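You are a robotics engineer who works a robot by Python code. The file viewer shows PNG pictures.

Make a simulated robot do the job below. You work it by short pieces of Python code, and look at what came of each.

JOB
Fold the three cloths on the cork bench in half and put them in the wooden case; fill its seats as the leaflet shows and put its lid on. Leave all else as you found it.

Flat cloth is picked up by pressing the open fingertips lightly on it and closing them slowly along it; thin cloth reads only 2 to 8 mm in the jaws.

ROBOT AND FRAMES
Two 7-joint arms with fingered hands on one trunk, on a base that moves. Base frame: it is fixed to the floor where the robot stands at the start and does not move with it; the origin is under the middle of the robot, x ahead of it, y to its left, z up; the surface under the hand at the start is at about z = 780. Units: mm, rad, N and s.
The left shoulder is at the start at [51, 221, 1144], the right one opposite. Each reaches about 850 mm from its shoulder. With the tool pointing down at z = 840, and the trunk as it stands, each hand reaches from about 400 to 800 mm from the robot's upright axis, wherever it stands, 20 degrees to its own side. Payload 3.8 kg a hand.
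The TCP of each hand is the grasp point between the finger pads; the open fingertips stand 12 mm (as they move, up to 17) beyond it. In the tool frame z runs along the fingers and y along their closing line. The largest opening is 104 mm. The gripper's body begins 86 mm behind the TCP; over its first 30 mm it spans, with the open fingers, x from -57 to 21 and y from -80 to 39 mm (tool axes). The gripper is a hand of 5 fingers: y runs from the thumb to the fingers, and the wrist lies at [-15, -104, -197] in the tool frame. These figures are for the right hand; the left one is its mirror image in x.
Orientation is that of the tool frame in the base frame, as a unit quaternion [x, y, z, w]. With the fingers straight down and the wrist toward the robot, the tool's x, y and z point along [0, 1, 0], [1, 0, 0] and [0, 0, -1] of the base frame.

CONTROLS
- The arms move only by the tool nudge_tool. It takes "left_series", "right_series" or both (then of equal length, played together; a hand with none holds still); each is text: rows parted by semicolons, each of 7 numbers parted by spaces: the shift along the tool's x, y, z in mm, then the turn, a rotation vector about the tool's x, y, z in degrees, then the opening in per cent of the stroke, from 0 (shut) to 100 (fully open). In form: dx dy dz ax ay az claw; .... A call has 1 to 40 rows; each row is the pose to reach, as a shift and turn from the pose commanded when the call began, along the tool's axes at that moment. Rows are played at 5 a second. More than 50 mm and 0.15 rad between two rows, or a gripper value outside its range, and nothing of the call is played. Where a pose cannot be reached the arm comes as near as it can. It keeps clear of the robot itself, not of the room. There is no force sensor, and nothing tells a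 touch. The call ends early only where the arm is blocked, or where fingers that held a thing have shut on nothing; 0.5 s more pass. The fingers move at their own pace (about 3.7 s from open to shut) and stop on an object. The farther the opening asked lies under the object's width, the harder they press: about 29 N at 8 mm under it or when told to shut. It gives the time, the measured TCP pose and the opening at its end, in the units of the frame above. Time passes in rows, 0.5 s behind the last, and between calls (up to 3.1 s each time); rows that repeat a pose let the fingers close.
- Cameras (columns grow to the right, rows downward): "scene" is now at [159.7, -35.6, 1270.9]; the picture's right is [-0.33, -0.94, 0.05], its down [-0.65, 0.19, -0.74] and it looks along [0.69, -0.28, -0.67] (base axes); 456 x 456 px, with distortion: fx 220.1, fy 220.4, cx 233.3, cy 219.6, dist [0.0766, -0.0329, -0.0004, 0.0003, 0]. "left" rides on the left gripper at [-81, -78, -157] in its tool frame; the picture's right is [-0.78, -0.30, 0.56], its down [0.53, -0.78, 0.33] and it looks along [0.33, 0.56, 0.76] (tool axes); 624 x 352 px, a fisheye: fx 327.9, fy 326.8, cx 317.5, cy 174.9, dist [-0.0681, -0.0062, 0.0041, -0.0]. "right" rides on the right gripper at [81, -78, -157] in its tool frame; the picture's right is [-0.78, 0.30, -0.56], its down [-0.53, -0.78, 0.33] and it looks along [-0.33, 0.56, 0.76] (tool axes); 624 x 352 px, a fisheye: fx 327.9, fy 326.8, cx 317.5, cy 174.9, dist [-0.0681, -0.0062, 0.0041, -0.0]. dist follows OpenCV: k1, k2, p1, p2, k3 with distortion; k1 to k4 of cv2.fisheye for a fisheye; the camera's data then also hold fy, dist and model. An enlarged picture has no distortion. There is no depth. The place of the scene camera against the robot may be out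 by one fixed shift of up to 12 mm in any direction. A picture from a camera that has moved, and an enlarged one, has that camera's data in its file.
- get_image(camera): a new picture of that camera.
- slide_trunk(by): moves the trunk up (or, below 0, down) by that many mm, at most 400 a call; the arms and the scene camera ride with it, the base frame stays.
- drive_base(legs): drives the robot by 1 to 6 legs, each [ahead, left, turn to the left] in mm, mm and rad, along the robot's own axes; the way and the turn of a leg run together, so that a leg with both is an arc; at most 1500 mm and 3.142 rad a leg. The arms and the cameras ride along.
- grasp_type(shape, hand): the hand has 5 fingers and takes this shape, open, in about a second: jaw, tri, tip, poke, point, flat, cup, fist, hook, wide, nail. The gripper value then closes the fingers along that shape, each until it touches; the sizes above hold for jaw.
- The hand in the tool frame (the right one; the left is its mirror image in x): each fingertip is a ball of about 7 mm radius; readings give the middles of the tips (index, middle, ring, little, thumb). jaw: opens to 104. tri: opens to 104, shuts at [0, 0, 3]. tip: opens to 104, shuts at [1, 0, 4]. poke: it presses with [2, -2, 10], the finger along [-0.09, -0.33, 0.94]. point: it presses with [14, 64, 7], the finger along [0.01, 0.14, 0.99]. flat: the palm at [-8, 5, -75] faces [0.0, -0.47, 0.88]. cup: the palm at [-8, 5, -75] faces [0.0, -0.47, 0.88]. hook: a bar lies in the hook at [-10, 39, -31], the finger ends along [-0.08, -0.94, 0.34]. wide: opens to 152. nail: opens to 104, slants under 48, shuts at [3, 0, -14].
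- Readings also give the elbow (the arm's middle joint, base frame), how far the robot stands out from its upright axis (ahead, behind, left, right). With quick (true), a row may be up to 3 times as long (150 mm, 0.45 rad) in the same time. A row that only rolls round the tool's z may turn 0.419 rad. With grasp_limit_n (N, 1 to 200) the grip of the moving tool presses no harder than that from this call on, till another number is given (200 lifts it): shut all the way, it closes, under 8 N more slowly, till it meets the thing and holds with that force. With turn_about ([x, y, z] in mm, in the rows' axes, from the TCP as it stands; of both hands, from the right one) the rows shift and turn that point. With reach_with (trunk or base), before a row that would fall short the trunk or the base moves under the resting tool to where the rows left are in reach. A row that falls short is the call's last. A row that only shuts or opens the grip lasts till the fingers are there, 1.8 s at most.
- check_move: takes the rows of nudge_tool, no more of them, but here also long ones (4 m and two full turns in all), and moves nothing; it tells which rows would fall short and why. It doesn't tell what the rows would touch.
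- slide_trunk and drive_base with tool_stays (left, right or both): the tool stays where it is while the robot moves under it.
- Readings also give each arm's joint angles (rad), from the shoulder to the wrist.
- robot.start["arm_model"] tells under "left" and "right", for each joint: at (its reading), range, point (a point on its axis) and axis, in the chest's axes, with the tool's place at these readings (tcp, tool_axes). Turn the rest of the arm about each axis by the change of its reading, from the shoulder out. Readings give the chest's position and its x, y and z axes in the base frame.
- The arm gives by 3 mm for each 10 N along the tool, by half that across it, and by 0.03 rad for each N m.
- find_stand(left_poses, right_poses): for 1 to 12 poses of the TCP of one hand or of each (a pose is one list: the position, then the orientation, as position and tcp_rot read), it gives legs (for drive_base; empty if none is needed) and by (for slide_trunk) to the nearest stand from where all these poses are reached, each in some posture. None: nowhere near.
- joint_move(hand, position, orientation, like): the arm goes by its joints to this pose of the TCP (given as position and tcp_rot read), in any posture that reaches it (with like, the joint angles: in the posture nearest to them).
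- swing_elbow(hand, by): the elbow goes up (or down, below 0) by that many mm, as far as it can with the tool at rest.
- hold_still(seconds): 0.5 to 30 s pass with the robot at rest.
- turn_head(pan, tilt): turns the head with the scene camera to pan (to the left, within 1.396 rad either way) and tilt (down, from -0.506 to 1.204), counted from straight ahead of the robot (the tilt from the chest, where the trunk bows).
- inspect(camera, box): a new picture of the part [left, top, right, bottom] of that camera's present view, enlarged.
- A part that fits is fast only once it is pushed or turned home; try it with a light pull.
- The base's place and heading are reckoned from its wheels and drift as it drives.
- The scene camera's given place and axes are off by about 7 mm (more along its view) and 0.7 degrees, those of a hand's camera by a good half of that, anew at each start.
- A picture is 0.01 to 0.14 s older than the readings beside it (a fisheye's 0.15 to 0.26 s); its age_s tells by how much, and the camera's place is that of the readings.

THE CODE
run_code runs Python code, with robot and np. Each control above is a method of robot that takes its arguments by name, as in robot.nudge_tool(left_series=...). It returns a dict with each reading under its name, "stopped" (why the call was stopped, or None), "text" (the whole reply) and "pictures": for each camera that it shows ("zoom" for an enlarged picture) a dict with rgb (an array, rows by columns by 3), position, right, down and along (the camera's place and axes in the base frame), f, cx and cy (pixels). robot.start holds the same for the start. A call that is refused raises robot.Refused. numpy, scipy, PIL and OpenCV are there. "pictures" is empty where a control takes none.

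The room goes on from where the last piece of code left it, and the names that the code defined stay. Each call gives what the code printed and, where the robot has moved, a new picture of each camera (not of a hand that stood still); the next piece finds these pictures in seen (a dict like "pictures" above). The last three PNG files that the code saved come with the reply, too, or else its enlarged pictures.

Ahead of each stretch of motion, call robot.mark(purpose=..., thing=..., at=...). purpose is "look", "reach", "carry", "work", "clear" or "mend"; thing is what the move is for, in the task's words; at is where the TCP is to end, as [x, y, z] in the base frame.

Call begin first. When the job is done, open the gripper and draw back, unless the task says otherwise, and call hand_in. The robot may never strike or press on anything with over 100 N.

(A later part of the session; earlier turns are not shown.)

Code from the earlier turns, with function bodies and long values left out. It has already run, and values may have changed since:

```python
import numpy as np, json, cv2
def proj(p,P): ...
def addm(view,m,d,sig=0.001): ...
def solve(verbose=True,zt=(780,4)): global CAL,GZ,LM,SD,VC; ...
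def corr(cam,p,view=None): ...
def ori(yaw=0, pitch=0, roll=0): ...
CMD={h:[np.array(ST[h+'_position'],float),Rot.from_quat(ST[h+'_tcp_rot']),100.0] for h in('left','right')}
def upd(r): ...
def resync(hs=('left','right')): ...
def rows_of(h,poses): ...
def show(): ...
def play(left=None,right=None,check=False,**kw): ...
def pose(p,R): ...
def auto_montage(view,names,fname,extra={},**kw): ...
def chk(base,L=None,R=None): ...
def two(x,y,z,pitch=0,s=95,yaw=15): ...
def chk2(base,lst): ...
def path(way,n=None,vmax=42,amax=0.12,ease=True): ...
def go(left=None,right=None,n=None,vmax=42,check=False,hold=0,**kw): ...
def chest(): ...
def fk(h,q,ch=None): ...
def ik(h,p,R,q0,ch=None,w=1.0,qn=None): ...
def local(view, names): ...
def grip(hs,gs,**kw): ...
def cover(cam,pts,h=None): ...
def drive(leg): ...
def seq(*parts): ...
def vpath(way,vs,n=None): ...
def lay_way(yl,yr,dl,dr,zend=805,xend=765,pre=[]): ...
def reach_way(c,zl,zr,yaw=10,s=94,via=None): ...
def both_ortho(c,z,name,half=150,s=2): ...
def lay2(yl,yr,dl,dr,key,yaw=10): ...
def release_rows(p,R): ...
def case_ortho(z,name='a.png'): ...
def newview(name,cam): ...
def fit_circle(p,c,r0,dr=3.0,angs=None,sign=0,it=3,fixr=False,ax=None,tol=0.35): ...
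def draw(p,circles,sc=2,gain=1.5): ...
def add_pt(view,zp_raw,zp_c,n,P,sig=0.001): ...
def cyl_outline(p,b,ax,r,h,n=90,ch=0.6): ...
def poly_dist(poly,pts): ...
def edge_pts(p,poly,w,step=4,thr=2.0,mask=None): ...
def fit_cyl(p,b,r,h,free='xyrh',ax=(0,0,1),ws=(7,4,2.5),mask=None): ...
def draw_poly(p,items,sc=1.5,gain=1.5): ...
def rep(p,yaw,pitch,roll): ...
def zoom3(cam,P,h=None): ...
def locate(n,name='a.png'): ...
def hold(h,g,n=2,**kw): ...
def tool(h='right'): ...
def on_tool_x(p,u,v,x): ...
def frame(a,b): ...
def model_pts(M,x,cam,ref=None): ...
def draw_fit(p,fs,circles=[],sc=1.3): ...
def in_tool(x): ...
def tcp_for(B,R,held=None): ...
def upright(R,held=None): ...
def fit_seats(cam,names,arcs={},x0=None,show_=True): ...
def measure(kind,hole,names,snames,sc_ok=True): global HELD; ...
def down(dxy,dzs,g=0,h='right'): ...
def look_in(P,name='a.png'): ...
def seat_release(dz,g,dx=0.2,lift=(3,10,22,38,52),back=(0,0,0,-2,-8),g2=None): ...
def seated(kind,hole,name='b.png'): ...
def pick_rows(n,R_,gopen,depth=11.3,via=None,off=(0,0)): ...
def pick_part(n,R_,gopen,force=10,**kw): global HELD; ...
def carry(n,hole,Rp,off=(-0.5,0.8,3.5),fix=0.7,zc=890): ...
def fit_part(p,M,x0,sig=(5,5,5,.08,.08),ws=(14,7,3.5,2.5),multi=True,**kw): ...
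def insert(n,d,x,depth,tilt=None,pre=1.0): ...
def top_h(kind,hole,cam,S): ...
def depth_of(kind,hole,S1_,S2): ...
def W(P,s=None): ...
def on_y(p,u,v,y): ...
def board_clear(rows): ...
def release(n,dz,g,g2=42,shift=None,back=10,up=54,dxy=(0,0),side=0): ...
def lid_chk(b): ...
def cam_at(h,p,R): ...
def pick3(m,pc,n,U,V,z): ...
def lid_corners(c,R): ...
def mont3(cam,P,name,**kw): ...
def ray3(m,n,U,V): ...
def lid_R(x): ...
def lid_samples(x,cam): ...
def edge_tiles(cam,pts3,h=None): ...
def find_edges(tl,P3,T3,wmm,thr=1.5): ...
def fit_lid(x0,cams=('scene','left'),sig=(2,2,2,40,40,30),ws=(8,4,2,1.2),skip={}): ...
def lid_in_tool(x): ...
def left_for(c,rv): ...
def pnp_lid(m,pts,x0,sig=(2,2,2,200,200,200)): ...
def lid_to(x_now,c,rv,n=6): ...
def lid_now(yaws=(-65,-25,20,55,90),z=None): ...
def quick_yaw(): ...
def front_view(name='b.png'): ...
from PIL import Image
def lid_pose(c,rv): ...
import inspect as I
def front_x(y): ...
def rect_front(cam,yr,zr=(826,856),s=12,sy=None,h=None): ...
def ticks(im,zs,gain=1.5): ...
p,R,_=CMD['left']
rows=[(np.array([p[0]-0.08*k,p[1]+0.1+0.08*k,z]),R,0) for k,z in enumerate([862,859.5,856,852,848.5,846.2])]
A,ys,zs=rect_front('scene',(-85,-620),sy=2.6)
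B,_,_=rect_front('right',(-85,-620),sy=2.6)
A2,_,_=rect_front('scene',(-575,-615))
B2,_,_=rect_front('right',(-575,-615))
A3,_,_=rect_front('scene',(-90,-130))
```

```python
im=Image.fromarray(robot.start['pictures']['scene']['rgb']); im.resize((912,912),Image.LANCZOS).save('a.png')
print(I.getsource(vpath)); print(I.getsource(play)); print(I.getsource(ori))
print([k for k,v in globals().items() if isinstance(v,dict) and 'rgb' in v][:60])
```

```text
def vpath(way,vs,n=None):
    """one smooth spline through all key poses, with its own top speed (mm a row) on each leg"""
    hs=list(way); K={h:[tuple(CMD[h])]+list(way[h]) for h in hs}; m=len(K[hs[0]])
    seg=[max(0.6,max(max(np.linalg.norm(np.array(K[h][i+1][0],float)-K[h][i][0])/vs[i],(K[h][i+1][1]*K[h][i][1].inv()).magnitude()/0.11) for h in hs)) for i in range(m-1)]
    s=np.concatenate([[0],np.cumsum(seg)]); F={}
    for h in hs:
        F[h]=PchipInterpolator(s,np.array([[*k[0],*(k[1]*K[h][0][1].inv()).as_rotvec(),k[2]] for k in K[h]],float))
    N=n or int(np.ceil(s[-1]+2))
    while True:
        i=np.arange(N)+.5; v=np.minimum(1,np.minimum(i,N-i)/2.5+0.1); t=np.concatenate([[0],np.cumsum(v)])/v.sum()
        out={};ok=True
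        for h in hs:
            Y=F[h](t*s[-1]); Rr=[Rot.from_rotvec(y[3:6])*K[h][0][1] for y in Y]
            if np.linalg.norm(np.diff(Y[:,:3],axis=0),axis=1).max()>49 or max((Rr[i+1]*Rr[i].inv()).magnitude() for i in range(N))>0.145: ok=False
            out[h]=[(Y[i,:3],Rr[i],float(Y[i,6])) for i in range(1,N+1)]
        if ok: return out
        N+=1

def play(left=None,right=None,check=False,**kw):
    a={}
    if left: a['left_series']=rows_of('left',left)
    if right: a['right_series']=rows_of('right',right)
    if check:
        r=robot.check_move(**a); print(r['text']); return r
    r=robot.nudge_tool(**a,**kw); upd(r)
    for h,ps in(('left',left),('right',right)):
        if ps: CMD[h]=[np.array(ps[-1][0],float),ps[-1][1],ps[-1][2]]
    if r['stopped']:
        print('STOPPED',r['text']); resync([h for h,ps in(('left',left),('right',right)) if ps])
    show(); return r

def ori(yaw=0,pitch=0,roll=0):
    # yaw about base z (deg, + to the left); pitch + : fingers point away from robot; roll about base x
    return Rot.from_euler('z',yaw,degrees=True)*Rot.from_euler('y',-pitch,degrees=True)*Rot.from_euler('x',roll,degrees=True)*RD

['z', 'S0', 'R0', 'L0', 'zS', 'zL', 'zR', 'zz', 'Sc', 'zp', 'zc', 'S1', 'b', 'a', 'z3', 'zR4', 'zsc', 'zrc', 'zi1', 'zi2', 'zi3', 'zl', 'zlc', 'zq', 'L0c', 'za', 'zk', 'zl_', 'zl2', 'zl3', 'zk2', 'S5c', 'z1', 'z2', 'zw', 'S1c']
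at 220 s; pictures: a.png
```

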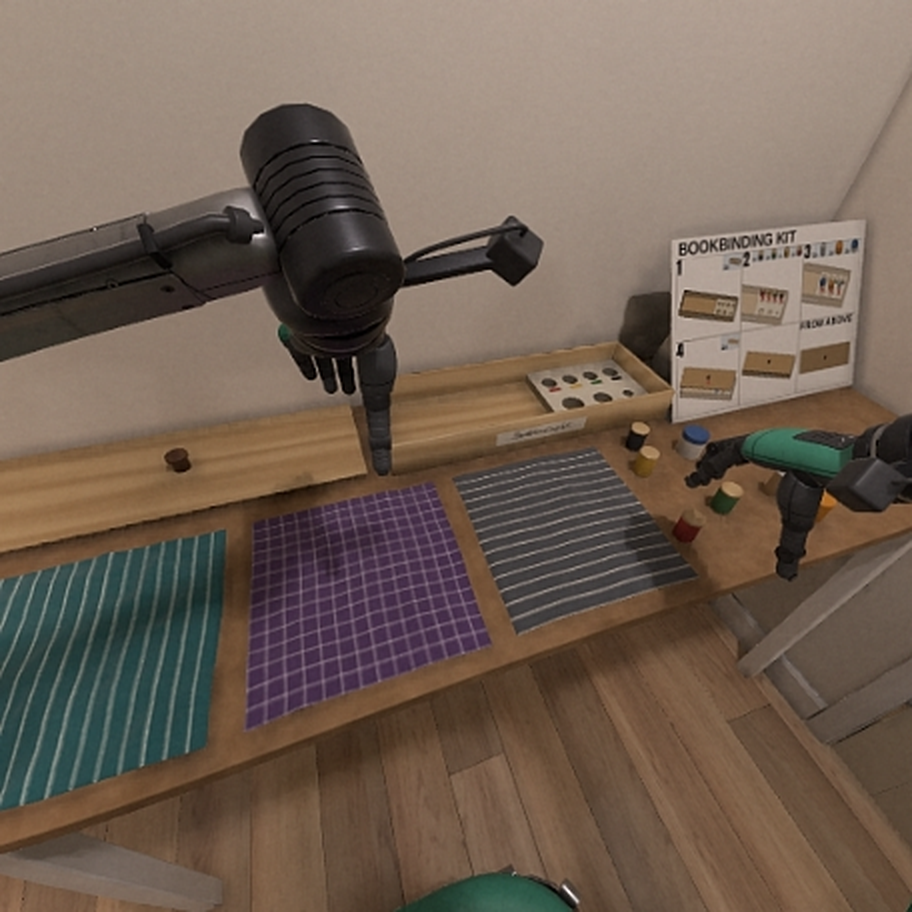

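```python
p,R,_=CMD['left']
x0,y0=734.9,-350.2
pre=[(np.array([734.6,-350.0,850.5]),R,0),(np.array([734.8,-350.1,855.5]),R,0),(np.array([x0,y0,858.5]),R,20),(np.array([x0,y0,859.8]),R,42),(np.array([x0,y0,860.8]),R,42),(np.array([x0,y0,861.8]),R,42),(np.array([x0,y0,863.5]),R,42)]
save=CMD['left']; CMD['left']=list(pre[-1])
Rend=ori(-25)
w=vpath(dict(left=[(np.array([x0,y0,880.]),R,48),(np.array([728,-342,912.]),R,60),(np.array([640,-170,935.]),Rend,90),(np.array([570,50,925.]),Rend,100)]),[9,16,40,45])
CMD['left']=save
rows=pre+w['left']; print(len(rows)); print([tuple(r[0].round(0)) for r in rows])
play(left=rows,check=True)
pc=corr('left',robot.get_image(camera='left')['pictures']['left']); pT,RT=tool('left')
Q=Rend*RT.inv(); q=dict(pc); q.update(position=rows[-1][0]+Q.apply(pc['position']-pT),right=Q.apply(pc['right']),down=Q.apply(pc['down']),along=Q.apply(pc['along']))
print(q['position'],proj(q,np.array([[638.75,-102.3,840],[815.1,-99.1,840],[643,-350,840]])))
```

```text
24
[(np.float64(735.0), np.float64(-350.0), np.float64(850.0)), (np.float64(735.0), np.float64(-350.0), np.float64(856.0)), (np.float64(735.0), np.float64(-350.0), np.float64(858.0)), (np.float64(735.0), np.float64(-350.0), np.float64(860.0)), (np.float64(735.0), np.float64(-350.0), np.float64(861.0)), (np.float64(735.0), np.float64(-350.0), np.float64(862.0)), (np.float64(735.0), np.float64(-350.0), np.float64(864.0)), (np.float64(735.0), np.float64(-350.0), np.float64(865.0)), (np.float64(735.0), np.float64(-350.0), np.float64(871.0)), (np.float64(735.0), np.float64(-350.0), np.float64(880.0)), (np.float64(733.0), np.float64(-348.0), np.float64(895.0)), (np.float64(729.0), np.float64(-343.0), np.float64(910.0)), (np.float64(722.0), np.float64(-332.0), np.float64(917.0)), (np.float64(707.0), np.float64(-306.0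), np.float64(924.0)), (np.float64(687.0), np.float64(-270.0), np.float64(929.0)), (np.float64(667.0), np.float64(-229.0), np.float64(933.0)), (np.float64(648.0), np.float64(-188.0), np.float64(935.0)), (np.float64(632.0), np.float64(-151.0), np.float64(935.0)), (np.float64(619.0), np.float64(-113.0), np.float64(935.0)), (np.float64(605.0), np.float64(-75.0), np.float64(934.0)), (np.float64(593.0), np.float64(-34.0), np.float64(932.0)), (np.float64(581.0), np.float64(7.0), np.float64(929.0)), (np.float64(573.0), np.float64(37.0), np.float64(926.0)), (np.float64(570.0), np.float64(50.0), np.float64(925.0))]
every row is in reach
left fingertips at the last pose, as now bent (base frame): [[576.0, 36.0, 922.0], [584.0, 55.0, 922.0], [577.0, 74.0, 991.0], [581.0, 86.0, 996.0], [556.0, 57.0, 923.0]]
[ 463.55   10.59 1079.15] [[416.35  70.65]
 [307.21  37.48]
 [496.32 -56.84]]
at 220 s; pictures: scene
```

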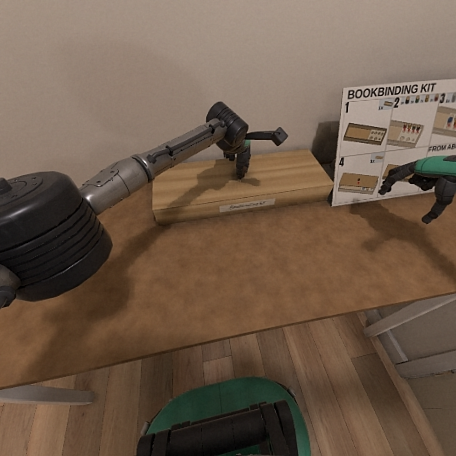

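```python
robot.mark(purpose='clear',thing='lid of the wooden case',at=[570,50,925])
play(left=rows)
A,ys,zs=rect_front('scene',(-85,-620),sy=2.6); B,_,_=rect_front('right',(-85,-620),sy=2.6)
Image.fromarray(np.vstack([ticks(A,zs),ticks(B,zs,1.8)])).save('a.png')
z=robot.inspect(camera='left',box=[285,5,445,165])['pictures']['zoom']
Image.fromarray(np.clip(z['rgb']*1.5,0,255).astype(np.uint8)).resize((1100,1100),Image.LANCZOS).save('b.png')
z=robot.inspect(camera='scene',box=[135,90,355,260])['pictures']['zoom']
Image.fromarray(z['rgb']).resize((z['rgb'].shape[1]*2,z['rgb'].shape[0]*2),Image.LANCZOS).save('c.png')
```

```text
left [570.1, 51.0, 924.6] err [ 0.1  1.  -0.4] rot err [ 0.3  0.  -0. ] gap 101.8 elbow [213.9, 299.8, 1130.8]
right [505.0, -665.1, 905.7] err [ 0.  -0.1  0.7] rot err [-0.2 -0.  -0. ] gap 81.6 elbow [92.9, -711.2, 1192.0]
t 225.1 base [76.3, -201.9, -0.004] chest [87.2, -201.4, 1151.1] stopped None
at 225 s; pictures: scene, left, a.png, b.png, c.png
```

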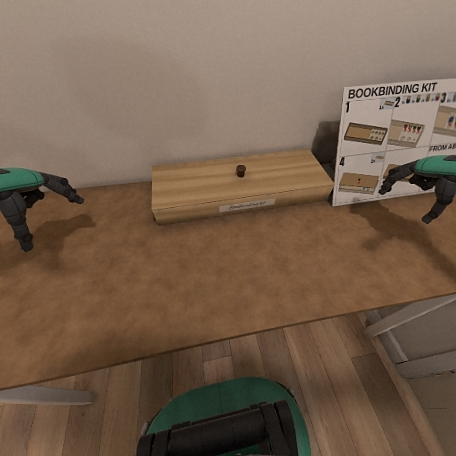

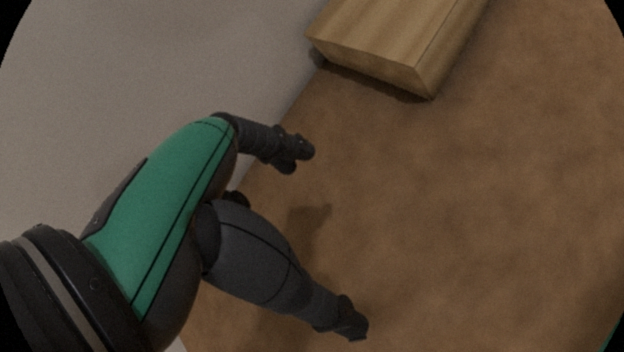

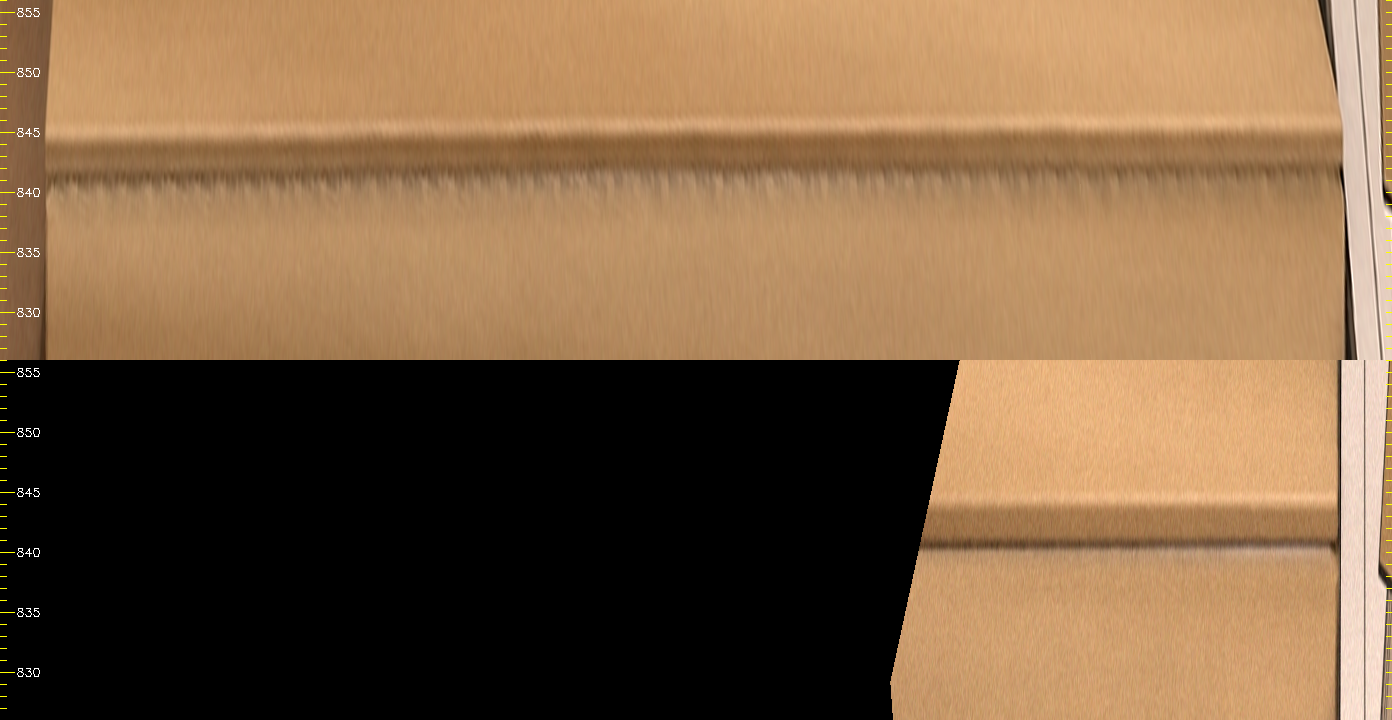

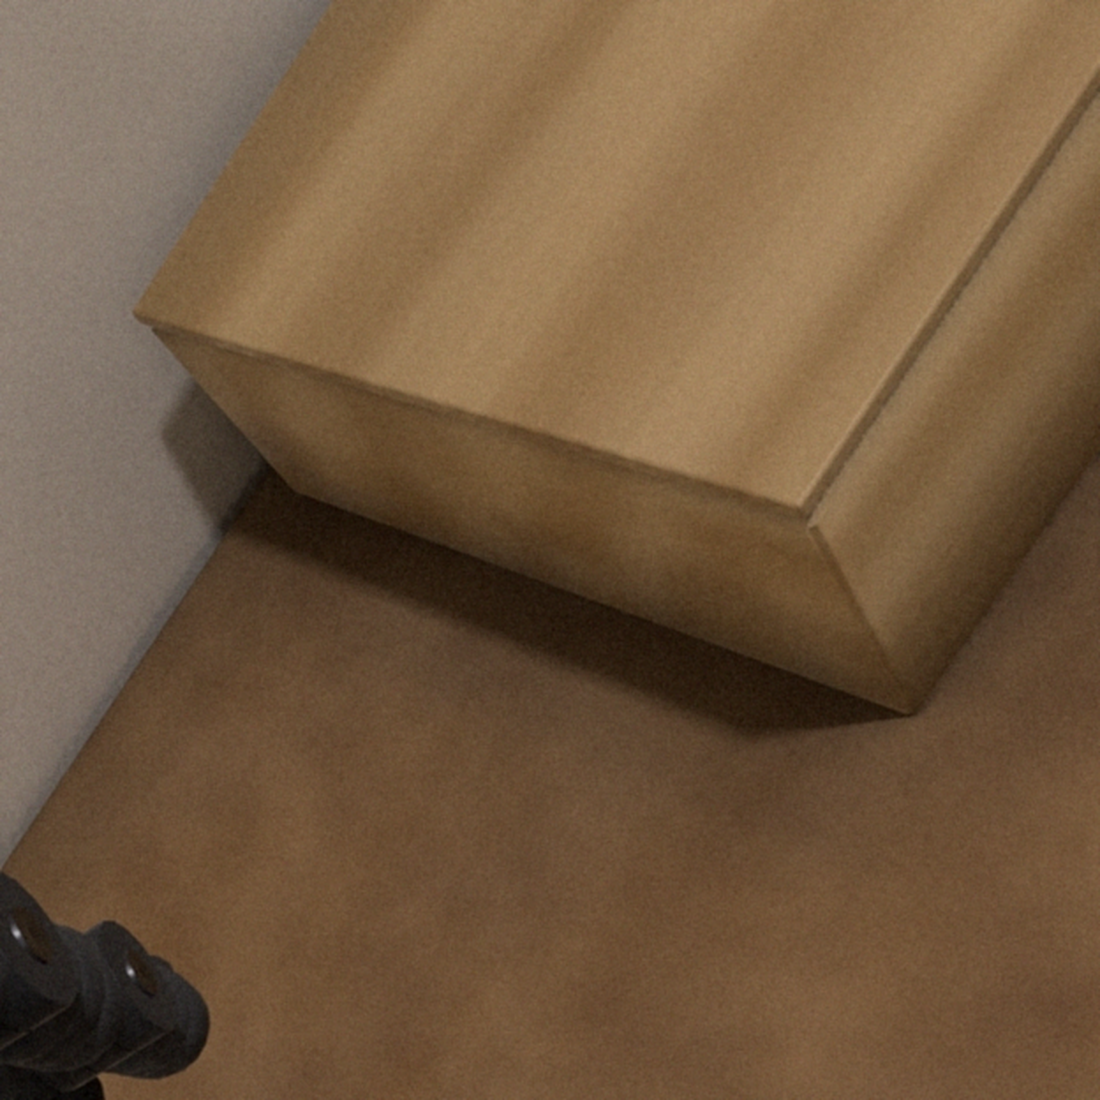

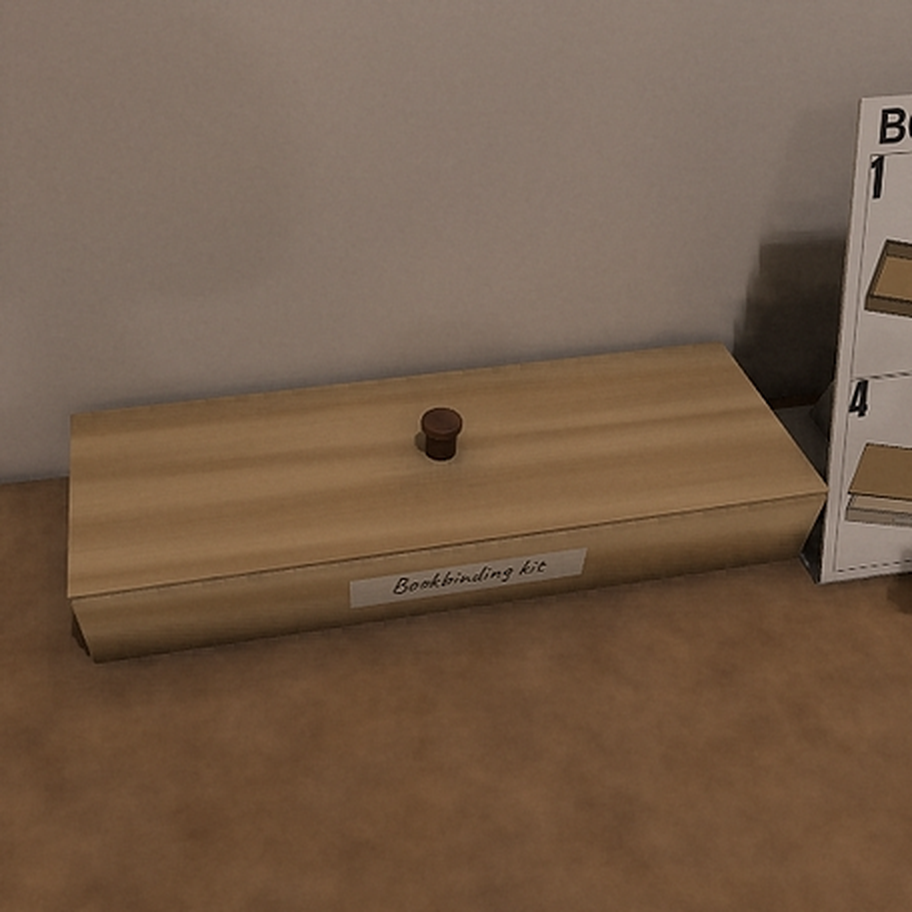

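Request:
hand_in()

```text
Handed in.
```

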